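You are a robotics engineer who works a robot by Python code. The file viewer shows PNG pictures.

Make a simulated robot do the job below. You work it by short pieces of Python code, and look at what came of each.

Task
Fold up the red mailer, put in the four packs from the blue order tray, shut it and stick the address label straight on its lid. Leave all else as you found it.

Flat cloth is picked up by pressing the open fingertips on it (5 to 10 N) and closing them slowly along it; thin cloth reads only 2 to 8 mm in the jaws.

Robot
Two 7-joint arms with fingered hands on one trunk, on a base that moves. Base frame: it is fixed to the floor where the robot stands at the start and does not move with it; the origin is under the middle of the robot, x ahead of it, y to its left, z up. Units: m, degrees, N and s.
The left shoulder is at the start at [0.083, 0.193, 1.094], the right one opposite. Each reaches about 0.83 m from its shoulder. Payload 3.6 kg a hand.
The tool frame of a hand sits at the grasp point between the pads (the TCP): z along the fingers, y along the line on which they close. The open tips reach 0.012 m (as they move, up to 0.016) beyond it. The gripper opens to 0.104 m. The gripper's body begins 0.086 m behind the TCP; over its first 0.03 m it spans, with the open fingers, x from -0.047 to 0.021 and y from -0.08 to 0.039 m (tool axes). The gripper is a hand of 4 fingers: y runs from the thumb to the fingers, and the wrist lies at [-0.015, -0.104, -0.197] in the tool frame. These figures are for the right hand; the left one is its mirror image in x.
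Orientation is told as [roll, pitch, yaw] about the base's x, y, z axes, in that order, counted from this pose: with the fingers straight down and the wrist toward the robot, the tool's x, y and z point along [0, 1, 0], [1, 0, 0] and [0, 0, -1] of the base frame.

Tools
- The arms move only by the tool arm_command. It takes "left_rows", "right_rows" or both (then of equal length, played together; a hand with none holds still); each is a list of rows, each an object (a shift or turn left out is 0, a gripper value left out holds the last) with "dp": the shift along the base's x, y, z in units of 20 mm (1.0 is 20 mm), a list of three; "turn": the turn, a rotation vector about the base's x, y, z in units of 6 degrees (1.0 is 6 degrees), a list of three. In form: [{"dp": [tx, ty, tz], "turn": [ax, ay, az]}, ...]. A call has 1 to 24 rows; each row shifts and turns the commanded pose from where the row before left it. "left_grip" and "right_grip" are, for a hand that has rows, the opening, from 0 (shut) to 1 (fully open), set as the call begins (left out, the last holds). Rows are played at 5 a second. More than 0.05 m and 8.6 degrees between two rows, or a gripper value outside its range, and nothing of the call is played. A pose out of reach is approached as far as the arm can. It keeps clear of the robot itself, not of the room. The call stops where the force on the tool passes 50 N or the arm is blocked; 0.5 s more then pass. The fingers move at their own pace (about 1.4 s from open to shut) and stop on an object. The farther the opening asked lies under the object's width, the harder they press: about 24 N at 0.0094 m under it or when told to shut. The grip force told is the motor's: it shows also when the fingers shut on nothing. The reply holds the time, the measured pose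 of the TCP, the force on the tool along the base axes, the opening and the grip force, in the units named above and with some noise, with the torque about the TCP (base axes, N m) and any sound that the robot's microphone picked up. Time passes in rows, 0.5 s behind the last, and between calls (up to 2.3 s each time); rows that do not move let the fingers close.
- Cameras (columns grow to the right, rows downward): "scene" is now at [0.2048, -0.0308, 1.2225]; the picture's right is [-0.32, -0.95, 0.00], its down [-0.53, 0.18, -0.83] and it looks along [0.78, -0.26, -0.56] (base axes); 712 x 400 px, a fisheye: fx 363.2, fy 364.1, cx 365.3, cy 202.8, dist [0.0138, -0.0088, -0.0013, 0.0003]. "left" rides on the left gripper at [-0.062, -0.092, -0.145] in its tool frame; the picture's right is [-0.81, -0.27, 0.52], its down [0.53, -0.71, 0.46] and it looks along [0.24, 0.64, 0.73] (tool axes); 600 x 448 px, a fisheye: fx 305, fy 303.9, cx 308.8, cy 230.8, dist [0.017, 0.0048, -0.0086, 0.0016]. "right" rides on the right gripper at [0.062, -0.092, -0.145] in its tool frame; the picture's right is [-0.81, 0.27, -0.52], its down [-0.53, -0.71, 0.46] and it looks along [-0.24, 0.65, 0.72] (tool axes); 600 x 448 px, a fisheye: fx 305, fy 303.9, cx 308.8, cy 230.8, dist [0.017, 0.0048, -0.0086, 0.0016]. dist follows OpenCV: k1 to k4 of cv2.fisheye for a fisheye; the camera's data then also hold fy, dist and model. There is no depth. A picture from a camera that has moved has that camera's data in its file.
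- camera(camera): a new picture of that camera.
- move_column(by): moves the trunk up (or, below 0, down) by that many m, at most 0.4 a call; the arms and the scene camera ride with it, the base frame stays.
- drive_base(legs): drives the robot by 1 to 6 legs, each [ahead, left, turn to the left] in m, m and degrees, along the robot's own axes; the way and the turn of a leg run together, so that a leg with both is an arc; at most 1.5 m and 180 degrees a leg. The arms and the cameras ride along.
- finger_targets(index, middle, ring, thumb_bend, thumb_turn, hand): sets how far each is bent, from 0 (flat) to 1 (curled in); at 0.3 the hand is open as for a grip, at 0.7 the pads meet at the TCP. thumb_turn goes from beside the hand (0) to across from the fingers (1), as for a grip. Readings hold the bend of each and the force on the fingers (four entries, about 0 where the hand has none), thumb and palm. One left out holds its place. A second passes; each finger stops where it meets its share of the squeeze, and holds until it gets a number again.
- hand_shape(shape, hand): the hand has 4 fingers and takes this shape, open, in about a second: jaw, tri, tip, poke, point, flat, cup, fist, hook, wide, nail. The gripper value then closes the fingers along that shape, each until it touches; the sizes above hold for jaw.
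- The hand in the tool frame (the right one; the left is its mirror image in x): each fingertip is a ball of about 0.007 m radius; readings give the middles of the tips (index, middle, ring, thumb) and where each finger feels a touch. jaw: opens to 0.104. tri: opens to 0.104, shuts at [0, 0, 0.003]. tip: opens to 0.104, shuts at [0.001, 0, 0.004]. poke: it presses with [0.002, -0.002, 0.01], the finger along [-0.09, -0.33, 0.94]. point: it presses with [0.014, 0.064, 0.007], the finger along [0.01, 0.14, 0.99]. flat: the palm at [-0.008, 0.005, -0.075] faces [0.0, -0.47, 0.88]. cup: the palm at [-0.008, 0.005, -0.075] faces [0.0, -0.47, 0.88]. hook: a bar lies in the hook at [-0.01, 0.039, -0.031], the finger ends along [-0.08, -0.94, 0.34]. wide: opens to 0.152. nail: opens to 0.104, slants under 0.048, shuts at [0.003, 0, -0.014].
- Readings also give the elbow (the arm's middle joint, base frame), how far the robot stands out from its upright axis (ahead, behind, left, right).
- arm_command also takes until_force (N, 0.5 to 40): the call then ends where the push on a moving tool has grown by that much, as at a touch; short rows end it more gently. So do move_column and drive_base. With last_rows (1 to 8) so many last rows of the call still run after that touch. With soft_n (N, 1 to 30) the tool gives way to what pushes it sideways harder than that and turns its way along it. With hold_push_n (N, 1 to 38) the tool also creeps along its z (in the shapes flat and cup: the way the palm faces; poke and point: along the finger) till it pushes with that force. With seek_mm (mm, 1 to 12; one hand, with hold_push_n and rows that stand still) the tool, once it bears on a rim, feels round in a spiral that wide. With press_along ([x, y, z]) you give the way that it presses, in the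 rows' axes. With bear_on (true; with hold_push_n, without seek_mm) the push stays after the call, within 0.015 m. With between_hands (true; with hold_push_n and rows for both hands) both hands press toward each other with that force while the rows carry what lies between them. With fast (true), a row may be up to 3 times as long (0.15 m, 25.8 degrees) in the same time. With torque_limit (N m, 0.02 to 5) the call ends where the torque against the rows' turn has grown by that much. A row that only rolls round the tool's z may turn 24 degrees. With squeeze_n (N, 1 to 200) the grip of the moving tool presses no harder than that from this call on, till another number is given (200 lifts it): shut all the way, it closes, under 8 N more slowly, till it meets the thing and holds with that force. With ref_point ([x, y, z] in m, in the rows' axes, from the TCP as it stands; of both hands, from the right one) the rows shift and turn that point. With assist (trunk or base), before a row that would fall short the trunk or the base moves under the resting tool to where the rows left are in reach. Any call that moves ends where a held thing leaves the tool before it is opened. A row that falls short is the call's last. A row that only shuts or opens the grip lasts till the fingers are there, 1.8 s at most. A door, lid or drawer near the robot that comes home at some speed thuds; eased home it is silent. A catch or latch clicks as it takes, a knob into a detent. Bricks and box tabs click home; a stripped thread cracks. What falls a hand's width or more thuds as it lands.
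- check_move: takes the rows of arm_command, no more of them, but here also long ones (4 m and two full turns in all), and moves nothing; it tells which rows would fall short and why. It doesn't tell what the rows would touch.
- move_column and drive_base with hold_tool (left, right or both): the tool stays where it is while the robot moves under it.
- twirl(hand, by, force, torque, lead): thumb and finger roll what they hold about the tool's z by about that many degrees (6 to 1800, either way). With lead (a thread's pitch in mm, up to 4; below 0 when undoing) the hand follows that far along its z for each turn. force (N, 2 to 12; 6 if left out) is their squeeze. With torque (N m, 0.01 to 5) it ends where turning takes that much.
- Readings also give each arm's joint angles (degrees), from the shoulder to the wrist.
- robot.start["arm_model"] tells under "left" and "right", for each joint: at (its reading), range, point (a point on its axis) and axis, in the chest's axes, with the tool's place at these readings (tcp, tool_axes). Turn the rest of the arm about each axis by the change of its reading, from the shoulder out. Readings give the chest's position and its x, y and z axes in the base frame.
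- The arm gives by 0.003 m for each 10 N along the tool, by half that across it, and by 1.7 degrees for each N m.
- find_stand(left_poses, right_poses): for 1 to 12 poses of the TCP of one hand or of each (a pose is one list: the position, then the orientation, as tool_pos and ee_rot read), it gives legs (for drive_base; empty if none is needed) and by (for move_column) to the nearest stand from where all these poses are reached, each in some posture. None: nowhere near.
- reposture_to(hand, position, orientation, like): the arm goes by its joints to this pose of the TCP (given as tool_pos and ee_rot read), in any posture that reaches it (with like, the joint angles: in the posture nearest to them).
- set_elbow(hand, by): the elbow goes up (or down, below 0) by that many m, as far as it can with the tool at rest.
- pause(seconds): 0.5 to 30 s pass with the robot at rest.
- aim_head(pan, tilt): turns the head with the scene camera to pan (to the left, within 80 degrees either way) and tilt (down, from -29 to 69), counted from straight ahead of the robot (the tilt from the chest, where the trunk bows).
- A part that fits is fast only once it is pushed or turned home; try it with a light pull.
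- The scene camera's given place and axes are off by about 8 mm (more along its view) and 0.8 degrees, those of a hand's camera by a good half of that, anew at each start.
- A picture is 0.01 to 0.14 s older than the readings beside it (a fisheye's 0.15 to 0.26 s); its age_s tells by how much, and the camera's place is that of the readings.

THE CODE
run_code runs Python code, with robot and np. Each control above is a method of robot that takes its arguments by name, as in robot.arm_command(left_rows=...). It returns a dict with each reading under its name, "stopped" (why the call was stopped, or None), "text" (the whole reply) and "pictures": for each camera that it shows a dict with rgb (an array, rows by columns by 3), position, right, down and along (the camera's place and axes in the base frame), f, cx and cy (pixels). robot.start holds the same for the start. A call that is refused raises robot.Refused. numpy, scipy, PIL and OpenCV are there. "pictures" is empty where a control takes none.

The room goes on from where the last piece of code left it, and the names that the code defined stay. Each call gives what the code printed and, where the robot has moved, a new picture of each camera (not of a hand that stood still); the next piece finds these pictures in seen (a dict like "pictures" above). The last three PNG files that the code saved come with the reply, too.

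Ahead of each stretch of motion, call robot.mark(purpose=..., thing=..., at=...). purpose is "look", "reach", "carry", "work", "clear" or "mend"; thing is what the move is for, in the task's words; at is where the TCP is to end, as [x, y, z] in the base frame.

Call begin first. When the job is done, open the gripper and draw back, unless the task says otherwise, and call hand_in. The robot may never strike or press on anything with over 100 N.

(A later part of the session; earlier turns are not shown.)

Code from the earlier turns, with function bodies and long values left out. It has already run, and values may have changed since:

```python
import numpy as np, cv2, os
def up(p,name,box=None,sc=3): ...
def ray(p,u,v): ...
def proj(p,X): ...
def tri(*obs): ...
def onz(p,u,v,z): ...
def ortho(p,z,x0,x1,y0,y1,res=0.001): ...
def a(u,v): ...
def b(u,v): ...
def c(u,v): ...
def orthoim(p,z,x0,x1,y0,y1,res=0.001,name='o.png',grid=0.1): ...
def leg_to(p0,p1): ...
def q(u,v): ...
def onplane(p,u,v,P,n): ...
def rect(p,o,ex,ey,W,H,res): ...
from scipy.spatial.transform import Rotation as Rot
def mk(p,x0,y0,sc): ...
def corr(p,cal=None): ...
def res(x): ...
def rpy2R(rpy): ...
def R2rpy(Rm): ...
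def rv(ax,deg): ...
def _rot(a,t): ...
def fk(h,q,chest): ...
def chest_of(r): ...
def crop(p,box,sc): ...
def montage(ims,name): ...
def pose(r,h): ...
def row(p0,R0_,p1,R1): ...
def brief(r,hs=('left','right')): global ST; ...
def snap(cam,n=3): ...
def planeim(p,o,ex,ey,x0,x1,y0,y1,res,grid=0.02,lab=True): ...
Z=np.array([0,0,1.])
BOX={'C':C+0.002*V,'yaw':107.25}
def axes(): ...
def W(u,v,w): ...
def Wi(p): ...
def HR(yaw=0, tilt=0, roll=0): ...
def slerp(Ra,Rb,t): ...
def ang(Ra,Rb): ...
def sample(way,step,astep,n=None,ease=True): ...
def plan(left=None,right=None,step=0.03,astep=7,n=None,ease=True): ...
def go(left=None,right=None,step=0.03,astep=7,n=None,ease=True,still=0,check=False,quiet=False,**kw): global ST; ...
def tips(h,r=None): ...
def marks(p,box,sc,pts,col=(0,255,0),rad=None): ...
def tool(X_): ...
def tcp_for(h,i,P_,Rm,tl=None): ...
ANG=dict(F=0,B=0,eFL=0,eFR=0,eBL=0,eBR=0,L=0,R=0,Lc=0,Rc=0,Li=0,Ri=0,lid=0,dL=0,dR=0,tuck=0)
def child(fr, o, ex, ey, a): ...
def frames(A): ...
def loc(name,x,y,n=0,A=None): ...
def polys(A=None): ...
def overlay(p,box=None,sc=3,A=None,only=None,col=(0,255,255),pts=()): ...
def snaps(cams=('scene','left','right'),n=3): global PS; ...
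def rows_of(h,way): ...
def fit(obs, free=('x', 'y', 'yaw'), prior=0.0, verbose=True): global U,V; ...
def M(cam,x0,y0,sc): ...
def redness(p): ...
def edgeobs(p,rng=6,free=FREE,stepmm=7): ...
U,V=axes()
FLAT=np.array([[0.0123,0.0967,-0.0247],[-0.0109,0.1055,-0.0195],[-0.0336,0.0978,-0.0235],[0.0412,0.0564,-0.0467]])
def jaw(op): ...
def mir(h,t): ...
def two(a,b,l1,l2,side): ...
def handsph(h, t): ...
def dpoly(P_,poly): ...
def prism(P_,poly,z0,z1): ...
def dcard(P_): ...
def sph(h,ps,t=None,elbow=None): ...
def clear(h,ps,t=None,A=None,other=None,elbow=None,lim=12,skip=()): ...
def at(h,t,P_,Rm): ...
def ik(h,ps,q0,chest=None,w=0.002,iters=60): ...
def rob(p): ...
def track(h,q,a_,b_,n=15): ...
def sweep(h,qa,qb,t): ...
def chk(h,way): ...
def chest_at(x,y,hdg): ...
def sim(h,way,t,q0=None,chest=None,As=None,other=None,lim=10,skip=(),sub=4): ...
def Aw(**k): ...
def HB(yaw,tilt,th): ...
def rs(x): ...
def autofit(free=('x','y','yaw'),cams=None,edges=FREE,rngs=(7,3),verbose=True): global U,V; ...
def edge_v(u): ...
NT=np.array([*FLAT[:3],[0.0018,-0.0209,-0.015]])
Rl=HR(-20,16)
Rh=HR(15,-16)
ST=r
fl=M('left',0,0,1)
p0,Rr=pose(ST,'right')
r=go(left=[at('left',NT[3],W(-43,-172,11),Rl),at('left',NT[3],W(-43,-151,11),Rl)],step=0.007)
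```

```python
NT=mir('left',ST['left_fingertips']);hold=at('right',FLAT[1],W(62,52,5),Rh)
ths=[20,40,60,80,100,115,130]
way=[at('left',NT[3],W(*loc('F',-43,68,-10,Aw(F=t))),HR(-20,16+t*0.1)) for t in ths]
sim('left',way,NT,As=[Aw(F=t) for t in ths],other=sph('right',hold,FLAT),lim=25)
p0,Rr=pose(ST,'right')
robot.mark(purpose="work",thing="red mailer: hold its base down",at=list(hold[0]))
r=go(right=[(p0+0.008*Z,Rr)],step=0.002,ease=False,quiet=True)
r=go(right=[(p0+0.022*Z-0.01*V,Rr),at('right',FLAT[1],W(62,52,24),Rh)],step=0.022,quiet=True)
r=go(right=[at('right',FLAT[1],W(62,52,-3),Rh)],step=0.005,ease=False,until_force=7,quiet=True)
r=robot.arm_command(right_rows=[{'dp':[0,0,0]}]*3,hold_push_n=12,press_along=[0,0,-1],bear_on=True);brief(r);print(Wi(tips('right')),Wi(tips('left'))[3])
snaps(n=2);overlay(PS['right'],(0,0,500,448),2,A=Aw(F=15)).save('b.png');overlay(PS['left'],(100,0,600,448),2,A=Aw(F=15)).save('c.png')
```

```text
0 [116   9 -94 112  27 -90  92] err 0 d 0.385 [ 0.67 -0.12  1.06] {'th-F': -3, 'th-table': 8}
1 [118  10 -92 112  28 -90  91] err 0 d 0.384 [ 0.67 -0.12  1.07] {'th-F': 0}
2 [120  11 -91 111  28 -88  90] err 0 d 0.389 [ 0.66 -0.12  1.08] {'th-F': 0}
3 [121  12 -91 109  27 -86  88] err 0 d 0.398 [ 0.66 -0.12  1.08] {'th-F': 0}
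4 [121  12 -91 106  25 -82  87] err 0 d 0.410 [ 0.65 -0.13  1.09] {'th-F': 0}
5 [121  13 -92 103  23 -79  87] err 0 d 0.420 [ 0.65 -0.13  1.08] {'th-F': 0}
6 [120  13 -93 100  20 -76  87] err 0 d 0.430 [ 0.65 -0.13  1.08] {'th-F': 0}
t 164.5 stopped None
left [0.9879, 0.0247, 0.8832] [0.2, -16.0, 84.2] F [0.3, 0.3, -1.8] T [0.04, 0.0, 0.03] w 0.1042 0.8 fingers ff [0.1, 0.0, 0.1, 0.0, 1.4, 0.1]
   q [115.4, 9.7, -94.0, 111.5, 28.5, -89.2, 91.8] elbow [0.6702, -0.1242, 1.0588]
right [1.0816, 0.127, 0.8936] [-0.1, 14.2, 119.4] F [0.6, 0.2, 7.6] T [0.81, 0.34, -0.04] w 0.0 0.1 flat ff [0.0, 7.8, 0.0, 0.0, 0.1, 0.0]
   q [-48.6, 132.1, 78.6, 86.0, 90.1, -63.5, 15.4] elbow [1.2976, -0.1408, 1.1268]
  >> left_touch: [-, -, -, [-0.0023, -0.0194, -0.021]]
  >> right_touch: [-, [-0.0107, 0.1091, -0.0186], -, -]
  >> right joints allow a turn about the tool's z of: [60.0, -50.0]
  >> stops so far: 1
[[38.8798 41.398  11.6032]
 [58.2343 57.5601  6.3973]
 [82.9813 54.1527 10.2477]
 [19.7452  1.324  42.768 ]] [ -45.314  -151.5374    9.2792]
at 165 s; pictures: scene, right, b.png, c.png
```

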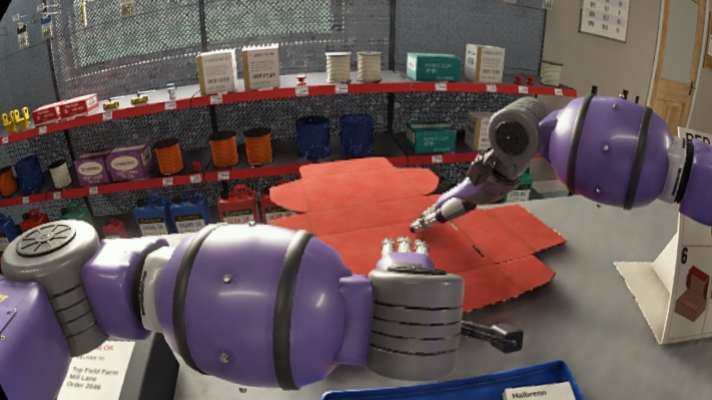

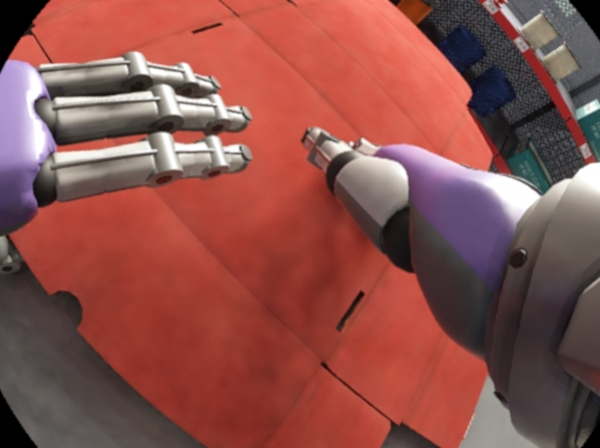

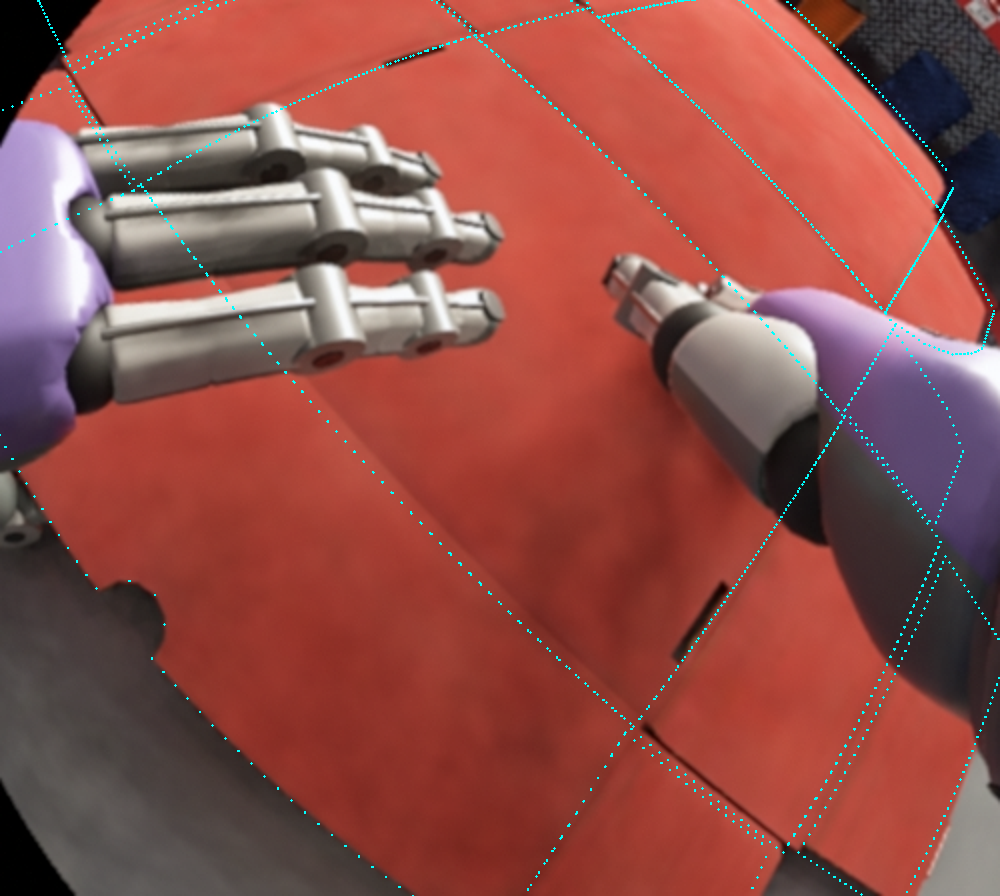

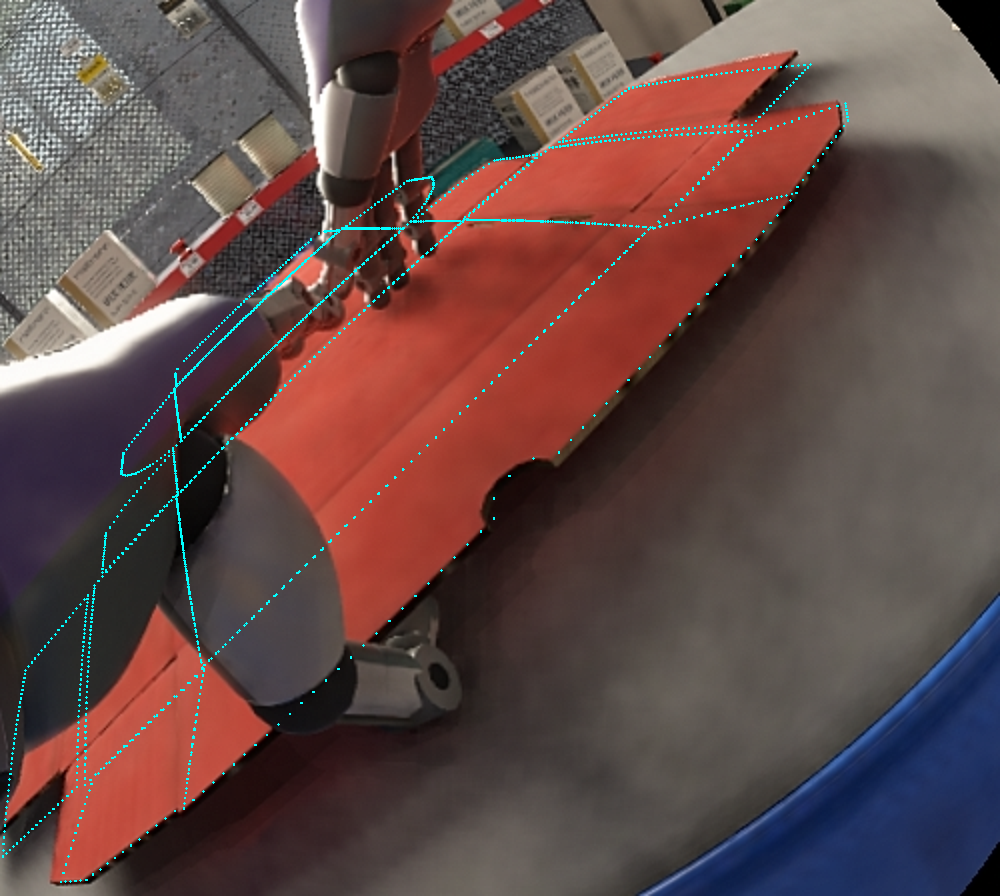

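```python
import inspect
snaps(n=2)
overlay(PS['scene'],sc=2).save('a.png');overlay(PS['left'],sc=2).save('b.png');overlay(PS['right'],sc=2).save('c.png')
```

```text
at 165 s; pictures: a.png, b.png, c.png
```

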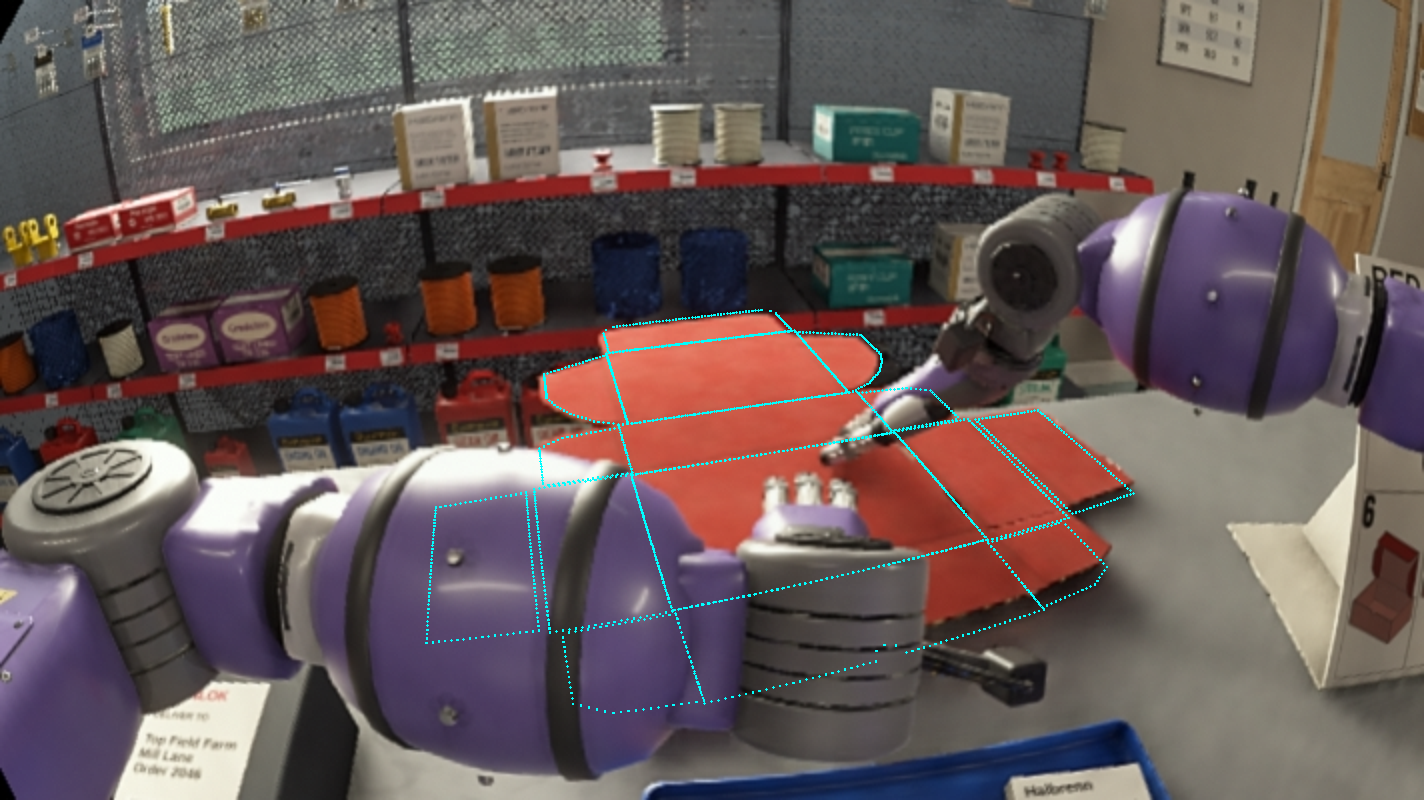

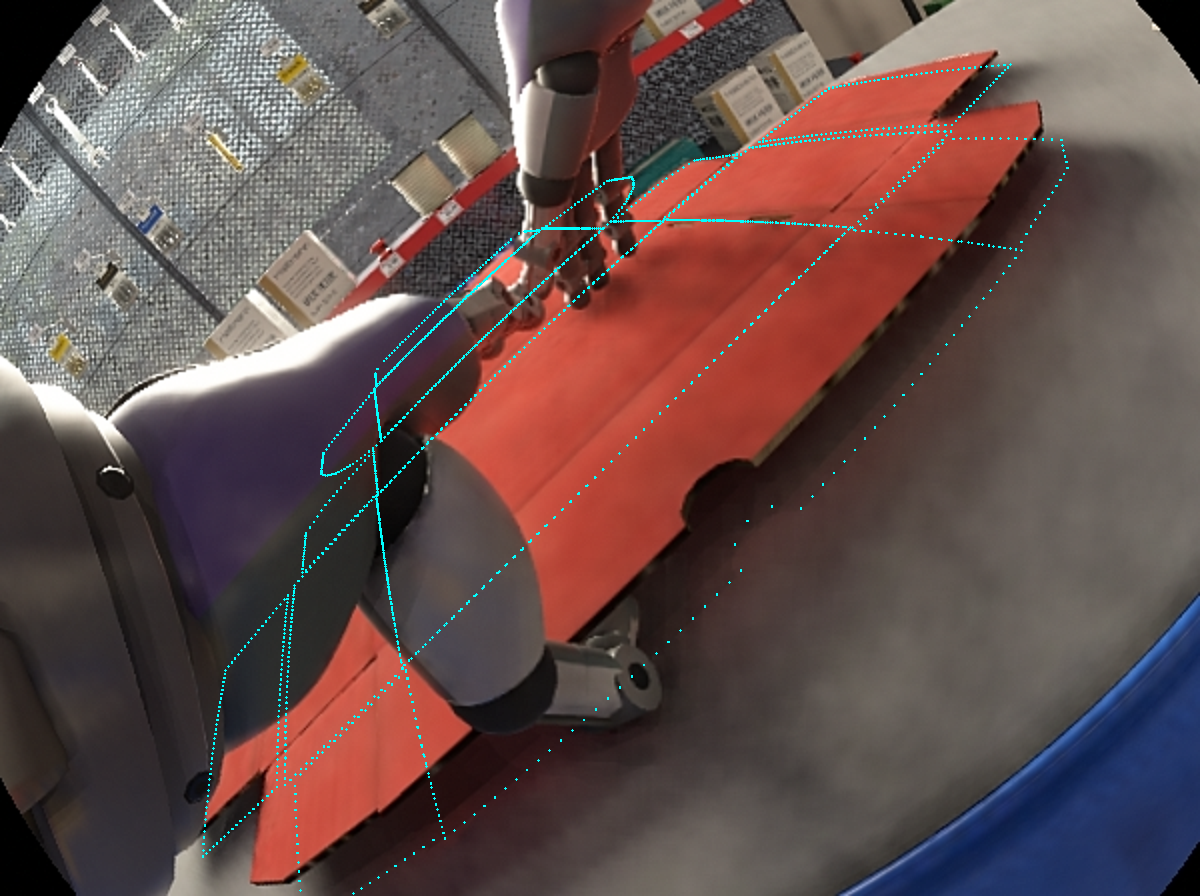

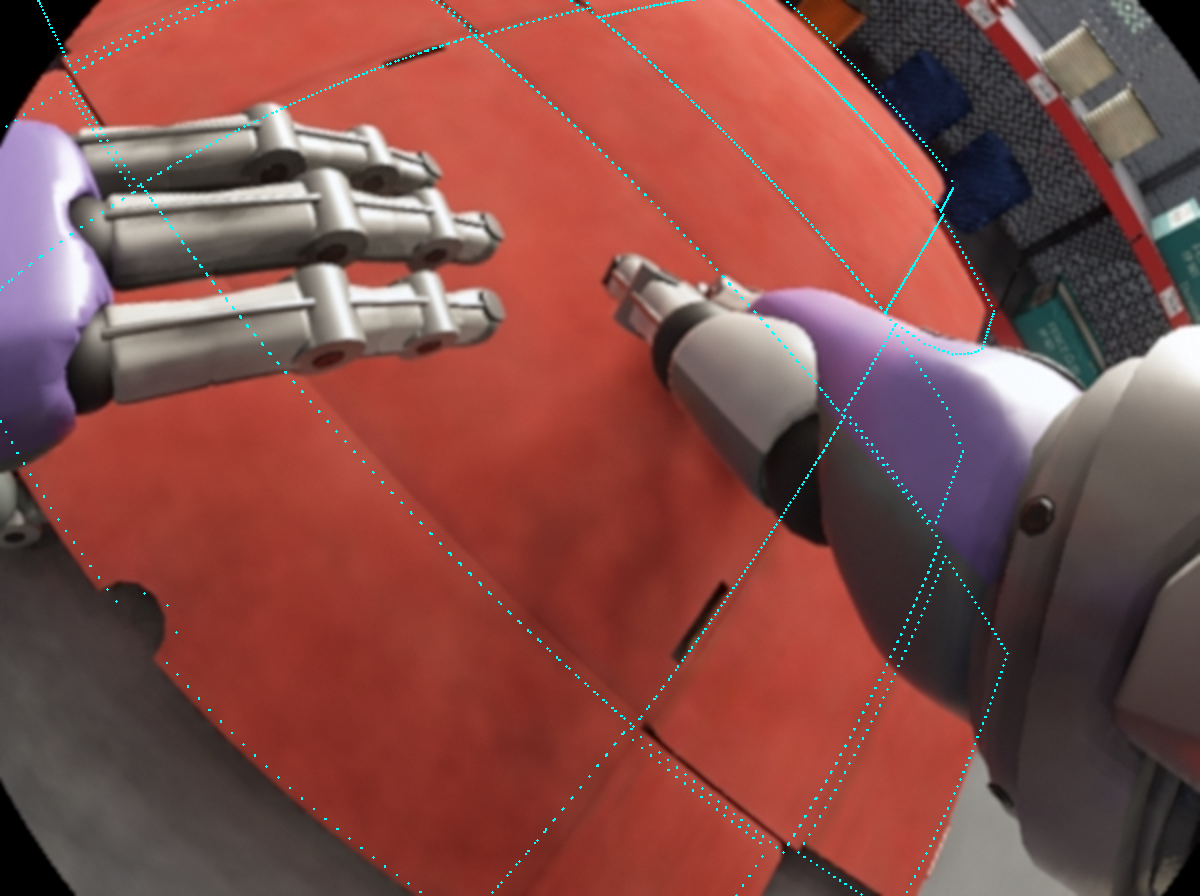

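```python
brief(ST)
robot.mark(purpose='work',thing='mailer base (hold down)',at=[float(x) for x in pose(ST,'right')[0]])
r=robot.arm_command(right_rows=[{'dp':[0,0,0]}]*5,hold_push_n=18,press_along=[0,0,-1],bear_on=True);brief(r)
print(Wi(tips('right')).round(1),Wi(tips('left')).round(1))
fw=lambda t,r_=68:at('left',NT[3],W(*loc('F',-43,r_,-10,Aw(F=t))),HR(-20,16+t*0.1))
robot.mark(purpose='work',thing='mailer front wall',at=[float(x) for x in fw(115)[0]])
r=go(left=[fw(t) for t in (20,35,50,65,80,90)],step=0.015);brief(r,['right'])
print(Wi(tips('right')).round(1),Wi(tips('left')).round(1))
snaps(n=1)
A=Aw(F=90)
overlay(PS['left'],sc=2,A=A).save('b.png');overlay(PS['right'],sc=2,A=A).save('c.png')
```

```text
t 164.5 stopped None
left [0.9879, 0.0247, 0.8832] [0.2, -16.0, 84.2] F [0.3, 0.3, -1.8] T [0.04, 0.0, 0.03] w 0.1042 0.8 fingers ff [0.1, 0.0, 0.1, 0.0, 1.4, 0.1]
   q [115.4, 9.7, -94.0, 111.5, 28.5, -89.2, 91.8] elbow [0.6702, -0.1242, 1.0588]
right [1.0816, 0.127, 0.8936] [-0.1, 14.2, 119.4] F [0.6, 0.2, 7.6] T [0.81, 0.34, -0.04] w 0.0 0.1 flat ff [0.0, 7.8, 0.0, 0.0, 0.1, 0.0]
   q [-48.6, 132.1, 78.6, 86.0, 90.1, -63.5, 15.4] elbow [1.2976, -0.1408, 1.1268]
  >> left_touch: [-, -, -, [-0.0023, -0.0194, -0.021]]
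  >> right_touch: [-, [-0.0107, 0.1091, -0.0186], -, -]
  >> right joints allow a turn about the tool's z of: [60.0, -50.0]
  >> stops so far: 1
t 166.0 stopped None
left [0.9881, 0.0245, 0.8829] [0.2, -16.1, 84.2] F [0.0, 1.7, -2.2] T [0.05, -0.04, 0.01] w 0.1041 0.8 fingers ff [0.0, 0.0, 0.1, 0.1, 2.1, 0.0]
   q [115.4, 9.7, -94.0, 111.5, 28.4, -89.2, 91.8] elbow [0.6702, -0.1242, 1.0588]
right [1.0813, 0.1279, 0.8912] [-0.3, 12.5, 119.4] F [1.5, -0.3, 14.9] T [1.57, 0.67, -0.1] w 0.0 0.1 flat ff [0.0, 15.2, 0.0, 0.0, 0.0, 0.1]
   q [-49.0, 131.2, 78.4, 87.4, 88.8, -61.3, 16.3] elbow [1.3011, -0.1423, 1.1259]
  >> left_touch: [-, -, -, [-0.0017, -0.0194, -0.0212]]
  >> right_touch: [-, [-0.0117, 0.1079, -0.017], -, -]
  >> right joints allow a turn about the tool's z of: [60.0, -50.0]
  >> stops so far: 1
[[38.7 42.3 12.1]
 [58.3 57.8  7.3]
 [82.8 55.1 10.9]
 [19.8  1.3 42.2]] [[   1.8  -52.    51.7]
 [ -16.3  -33.9   48. ]
 [ -40.5  -36.    50.9]
 [ -45.2 -151.8    8.9]]
t 168.1 stopped None
left [0.9765, 0.0796, 0.9463] [0.1, -24.8, 83.9] F [-1.2, -10.4, 0.7] T [0.12, 0.01, 0.02] w 0.1062 4.5 fingers ff [0.0, 0.0, 0.0, 0.0, 10.1, 0.0]
   q [120.1, 12.3, -90.8, 107.8, 25.5, -84.1, 87.2] elbow [0.6561, -0.1244, 1.0859]
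  >> left_touch: [-, -, -, [-0.0008, -0.0181, -0.0165]]
  >> right_touch: [[0.0121, 0.0984, -0.0218], [-0.0122, 0.11, -0.0198], -, -]
  >> left joints allow a turn about the tool's z of: [60.0, -110.0]
  >> stops so far: 1
t 168.1 stopped None
right [1.0779, 0.1333, 0.8923] [-0.2, 11.6, 119.2] F [-2.2, 9.0, 17.0] T [1.66, 0.81, -0.2] w 0.0 0.1 flat ff [3.6, 14.8, 0.1, 0.0, 0.1, 0.1]
   q [-48.9, 131.4, 78.6, 87.0, 88.7, -60.8, 16.5] elbow [1.299, -0.1414, 1.127]
  >> left_touch: [-, -, -, [-0.0008, -0.0181, -0.0165]]
  >> right_touch: [[0.0121, 0.0984, -0.0218], [-0.0122, 0.11, -0.0198], -, -]
  >> left joints allow a turn about the tool's z of: [60.0, -110.0]
  >> stops so far: 1
[[37.5 51.6 17. ]
 [57.1 66.8 12. ]
 [80.3 61.  15. ]
 [18.2  7.1 44.4]] [[  1.5  -4.1 127.5]
 [-16.4  14.5 125.3]
 [-40.7  12.3 126.7]
 [-44.1 -98.2  67.4]]
at 168 s; pictures: scene, right, left, b.png, c.png
```

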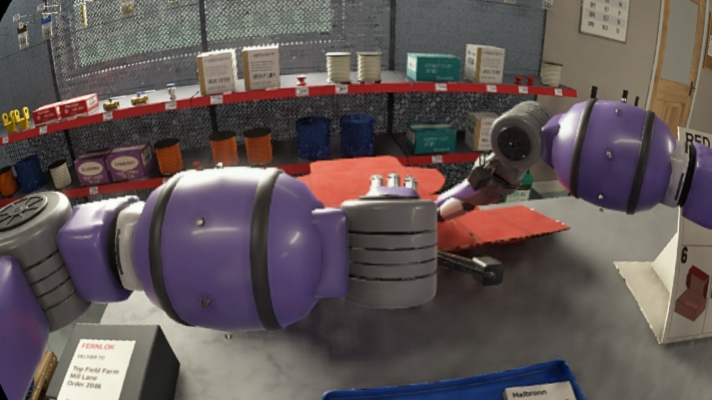

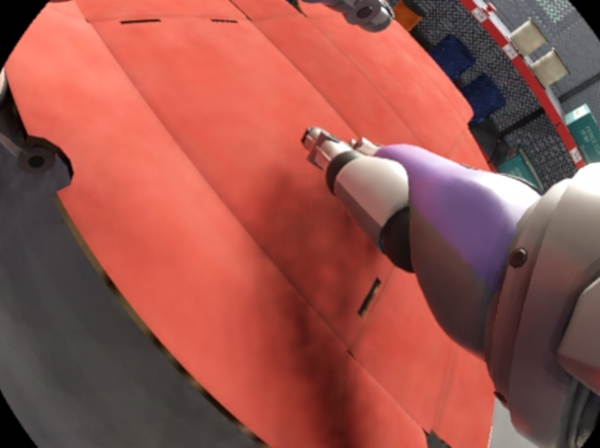

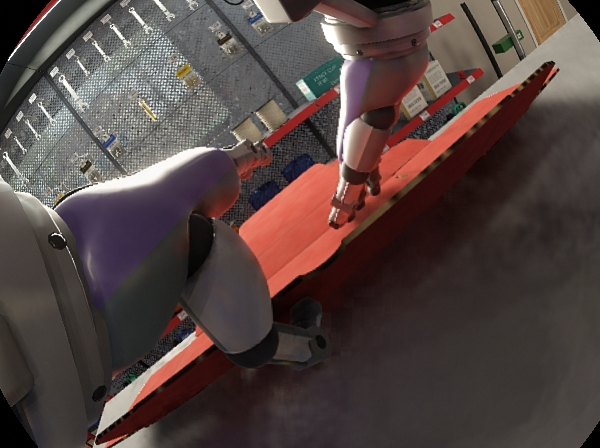

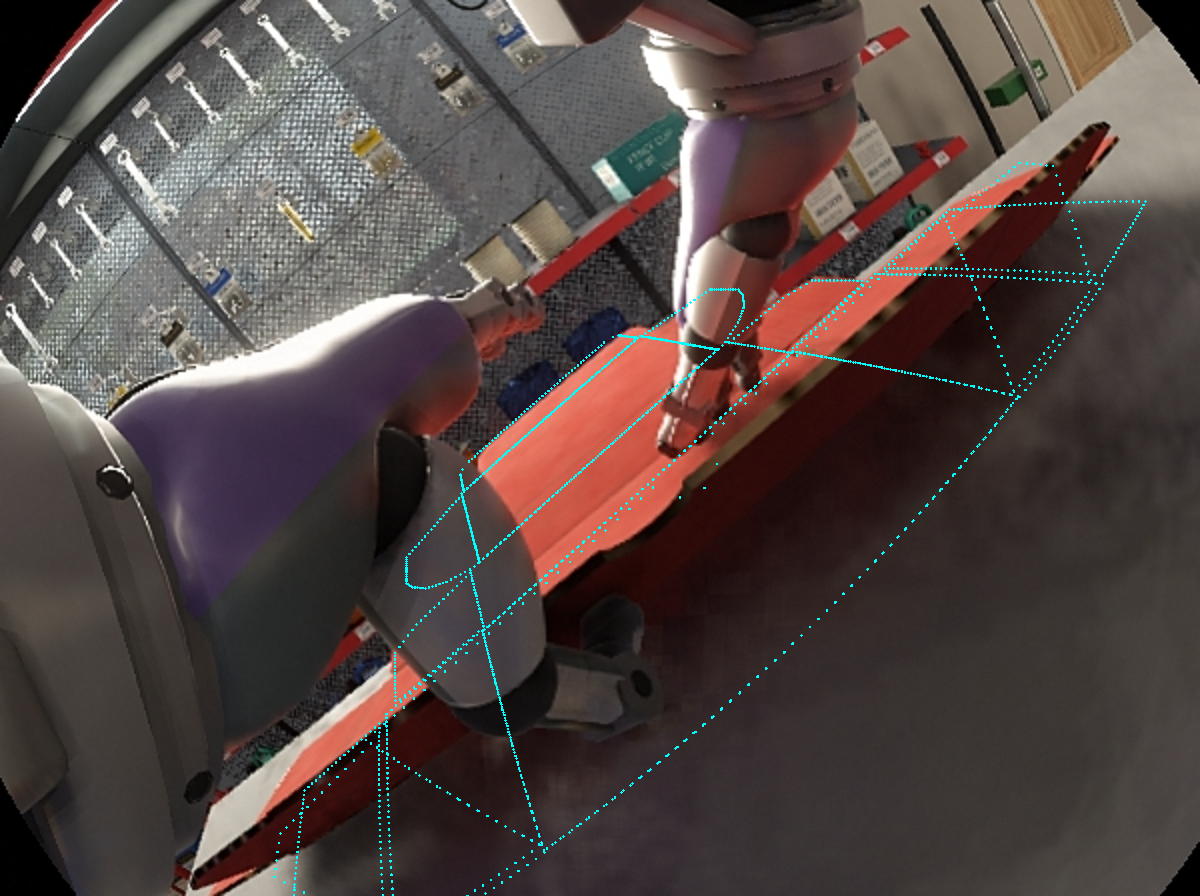

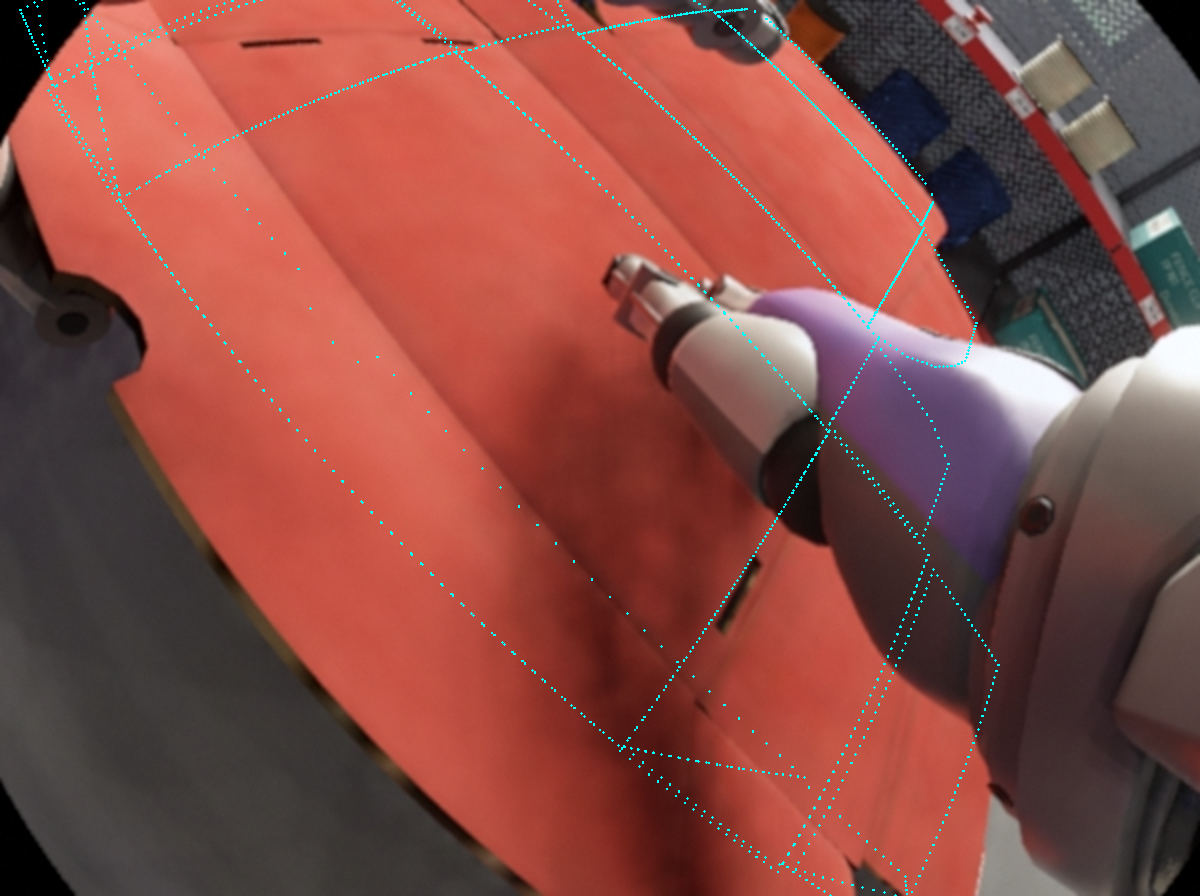

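```python
snaps(n=4)
crop(PS['left'],(0,0,600,448),2).save('a.png');crop(PS['right'],(0,0,600,448),2).save('b.png');crop(PS['scene'],(280,120,620,300),4).save('c.png')
```

```text
at 168 s; pictures: a.png, b.png, c.png
```

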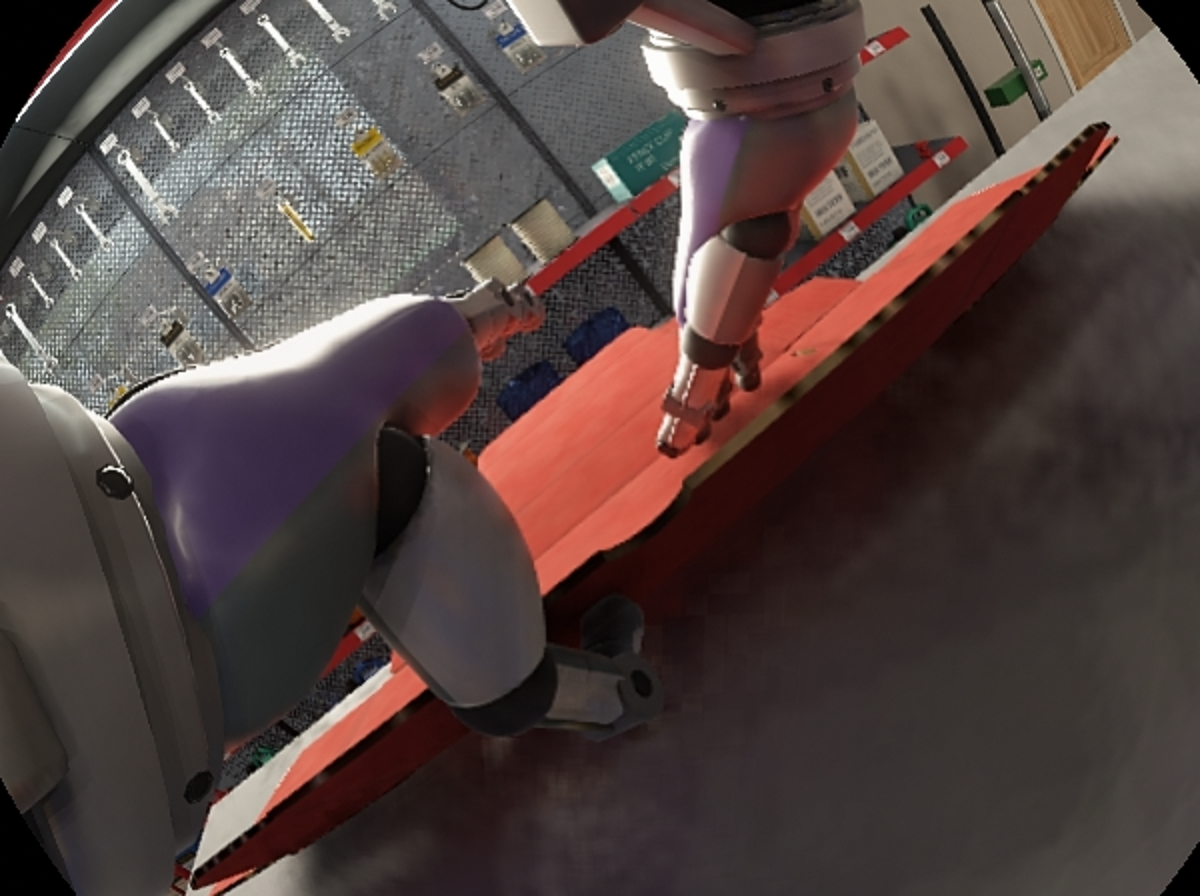

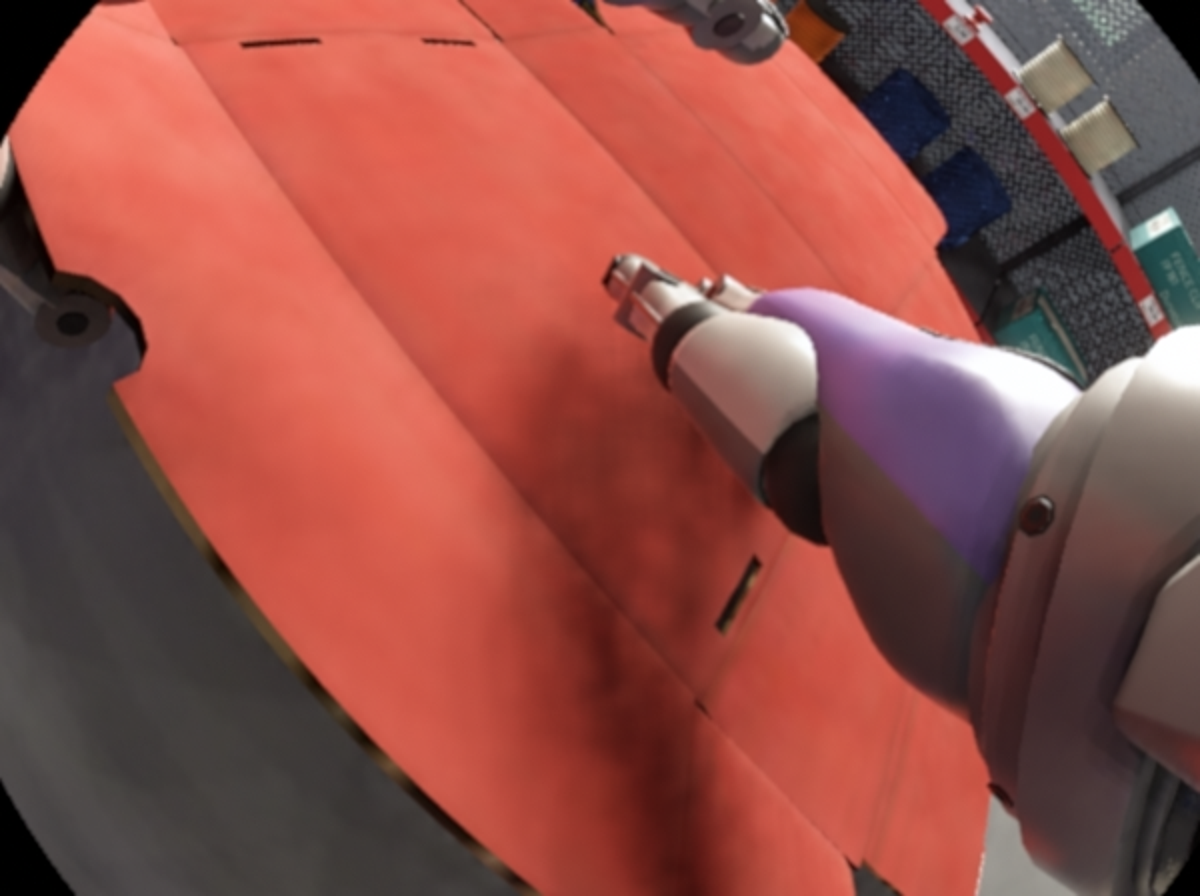

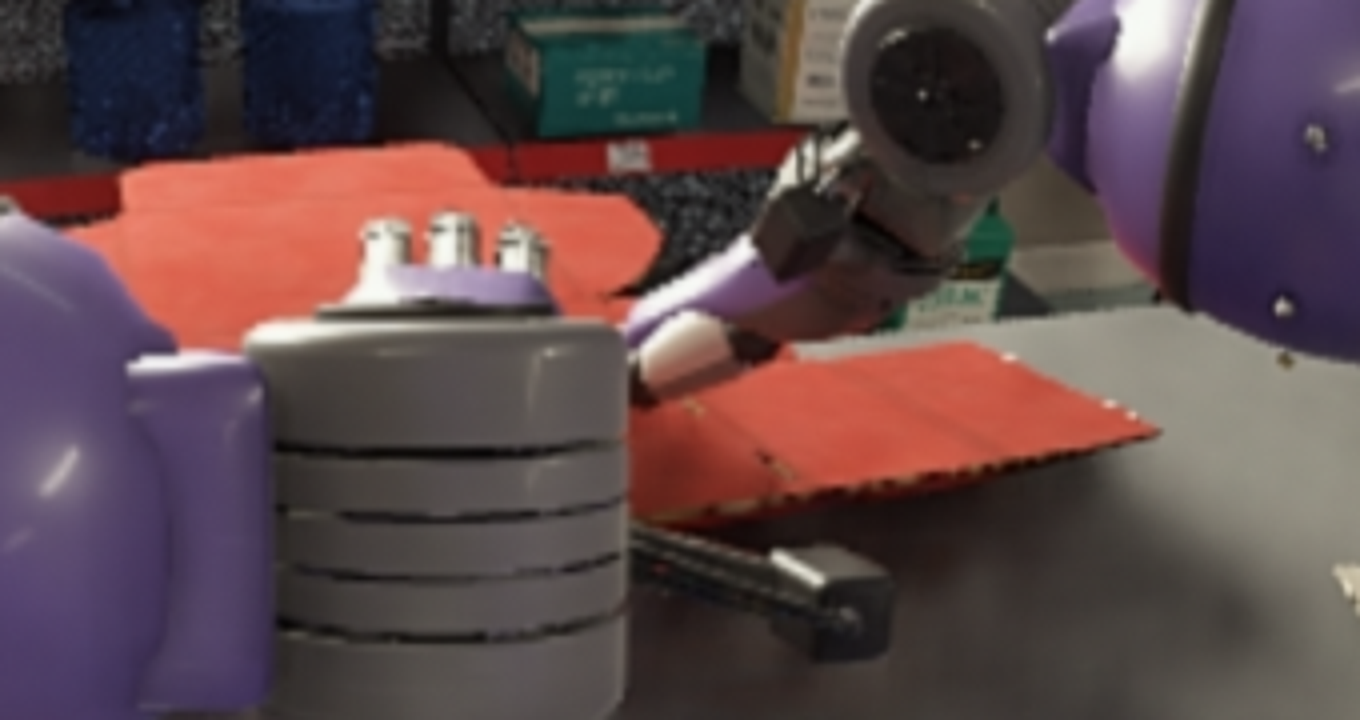

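```python
ANG['pit']=0;ANG['rol']=0
def frames(A):
    # pit: the base's front rises about its back crease; rol: its right side rises
    Rb=Rot.from_rotvec([0,-np.radians(A.get('rol',0)),0]).as_matrix()@Rot.from_rotvec([-np.radians(A.get('pit',0)),0,0]).as_matrix();pv=np.array([0,81.5,0])
    b=(pv-Rb@pv,Rb[:,0],Rb[:,1],Rb[:,2]);f={'base':b}
    f['F']=child(b,(0,-81.5),(1,0),(0,-1),A['F']);f['B']=child(b,(0,81.5),(1,0),(0,1),A['B'])
    f['lid']=child(f['B'],(0,83),(1,0),(0,1),A['lid']);f['tuck']=child(f['lid'],(0,159),(1,0),(0,1),A['tuck'])
    for s,n in((-1,'L'),(1,'R')):
        for w in'FB':f['e'+w+n]=child(f[w],(s*122,0),(0,1),(s,0),A['e'+w+n])
        f[n]=child(b,(s*123.5,0),(0,1),(s,0),A[n]);f[n+'c']=child(f[n],(0,83),(1,0),(0,1),A[n+'c']);f[n+'i']=child(f[n+'c'],(0,7),(1,0),(0,1),A[n+'i'])
        f['d'+n]=child(f['lid'],(s*113,0),(0,1),(s,0),A['d'+n])
    return f
BOX0=dict(C=BOX['C'].copy(),yaw=BOX['yaw'])
mL=M('left',0,0,2);mR=M('right',0,0,2);mS=M('scene',280,120,4)
ANG.update(F=25,pit=10,B=10)
obs=[(mR(243,45),'base',-119,-60),(mR(321,41),'base',-119,-26),(mR(422,41),'base',-119,26),(mR(473,43),'base',-119,60),(mR(720,630),'base',119,-60),(mR(757,560),'base',119,-26),
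(mR(702,707),'base',122.5,-81.5),(mR(176,43),'base',-122.5,-81.5),(mR(498,38),'base',-122.5,81.5),(mR(117,385),'F',11,81),(mR(55,268),'F',-11,81),(mR(540,893),'F',(0,81),(122,81)),
(mL(684,482),'F',11,81),(mL(600,551),'F',-11,81),(mL(1102,122),'eFR',63,76.5),(mL(192,878),'eFL',63,76.5),(mL(1117,138),'Ri',-76,77.5),(mS(1160,430),'Ri',-76,77.5),(mS(972,343),'Ri',76,77.5),
(mS(450,143),'tuck',101,69),(mS(126,170),'tuck',-101,69),(mS(622,196),'dR',127,73),(mR(835,280),'B',(0,83),(100,83))]
fit(obs,('x','y','z','yaw','F','B','pit'))
print((BOX['C']-BOX0['C'])@U*1e3,(BOX['C']-BOX0['C'])@V*1e3,[edge_v(u) for u in(-120,0,120)])
print(Wi(tips('right')).round(1),Wi(tips('left')).round(1))
overlay(PS['scene'],sc=2).save('a.png');overlay(PS['left'],sc=2).save('b.png');overlay(PS['right'],sc=2).save('c.png')
```

```text
{'C': array([0.9848, 0.1742, 0.8826]), 'yaw': np.float64(99.57187085019052)} {'F': np.float64(26.7), 'B': np.float64(13.2), 'pit': np.float64(15.0)} res [-0.8  0.5  0.2  0.1 -0.2  0.2  0.7  0.5 -0.3 -2.1  1.1 -3.  -3.3 -8.   2.6  2.2  0.6  2.2 -5.3 -2.9 -1.3 -0.6 -0.8  6.3 -6.   6.8 -5.8  0.7  0.   3.9  0.1
 -0.1  0.7 -1.2  0.7 -2.3 -0.2 -0.6  0.6  2.8 -0.   1.  -0.3  0.8]
-6.759402653930797 17.379137755511294 [np.float64(106.61692135581443), np.float64(105.41915807360664), np.float64(104.22139479139884)]
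[[40.  37.1 16.6]
 [58.2 53.8 11.6]
 [81.8 50.  14.6]
 [24.3 -8.9 44. ]] [[   8.6  -21.4  127.1]
 [ -10.7   -4.3  125. ]
 [ -34.9   -8.5  126.3]
 [ -29.2 -118.9   67. ]]
at 168 s; pictures: a.png, b.png, c.png
```

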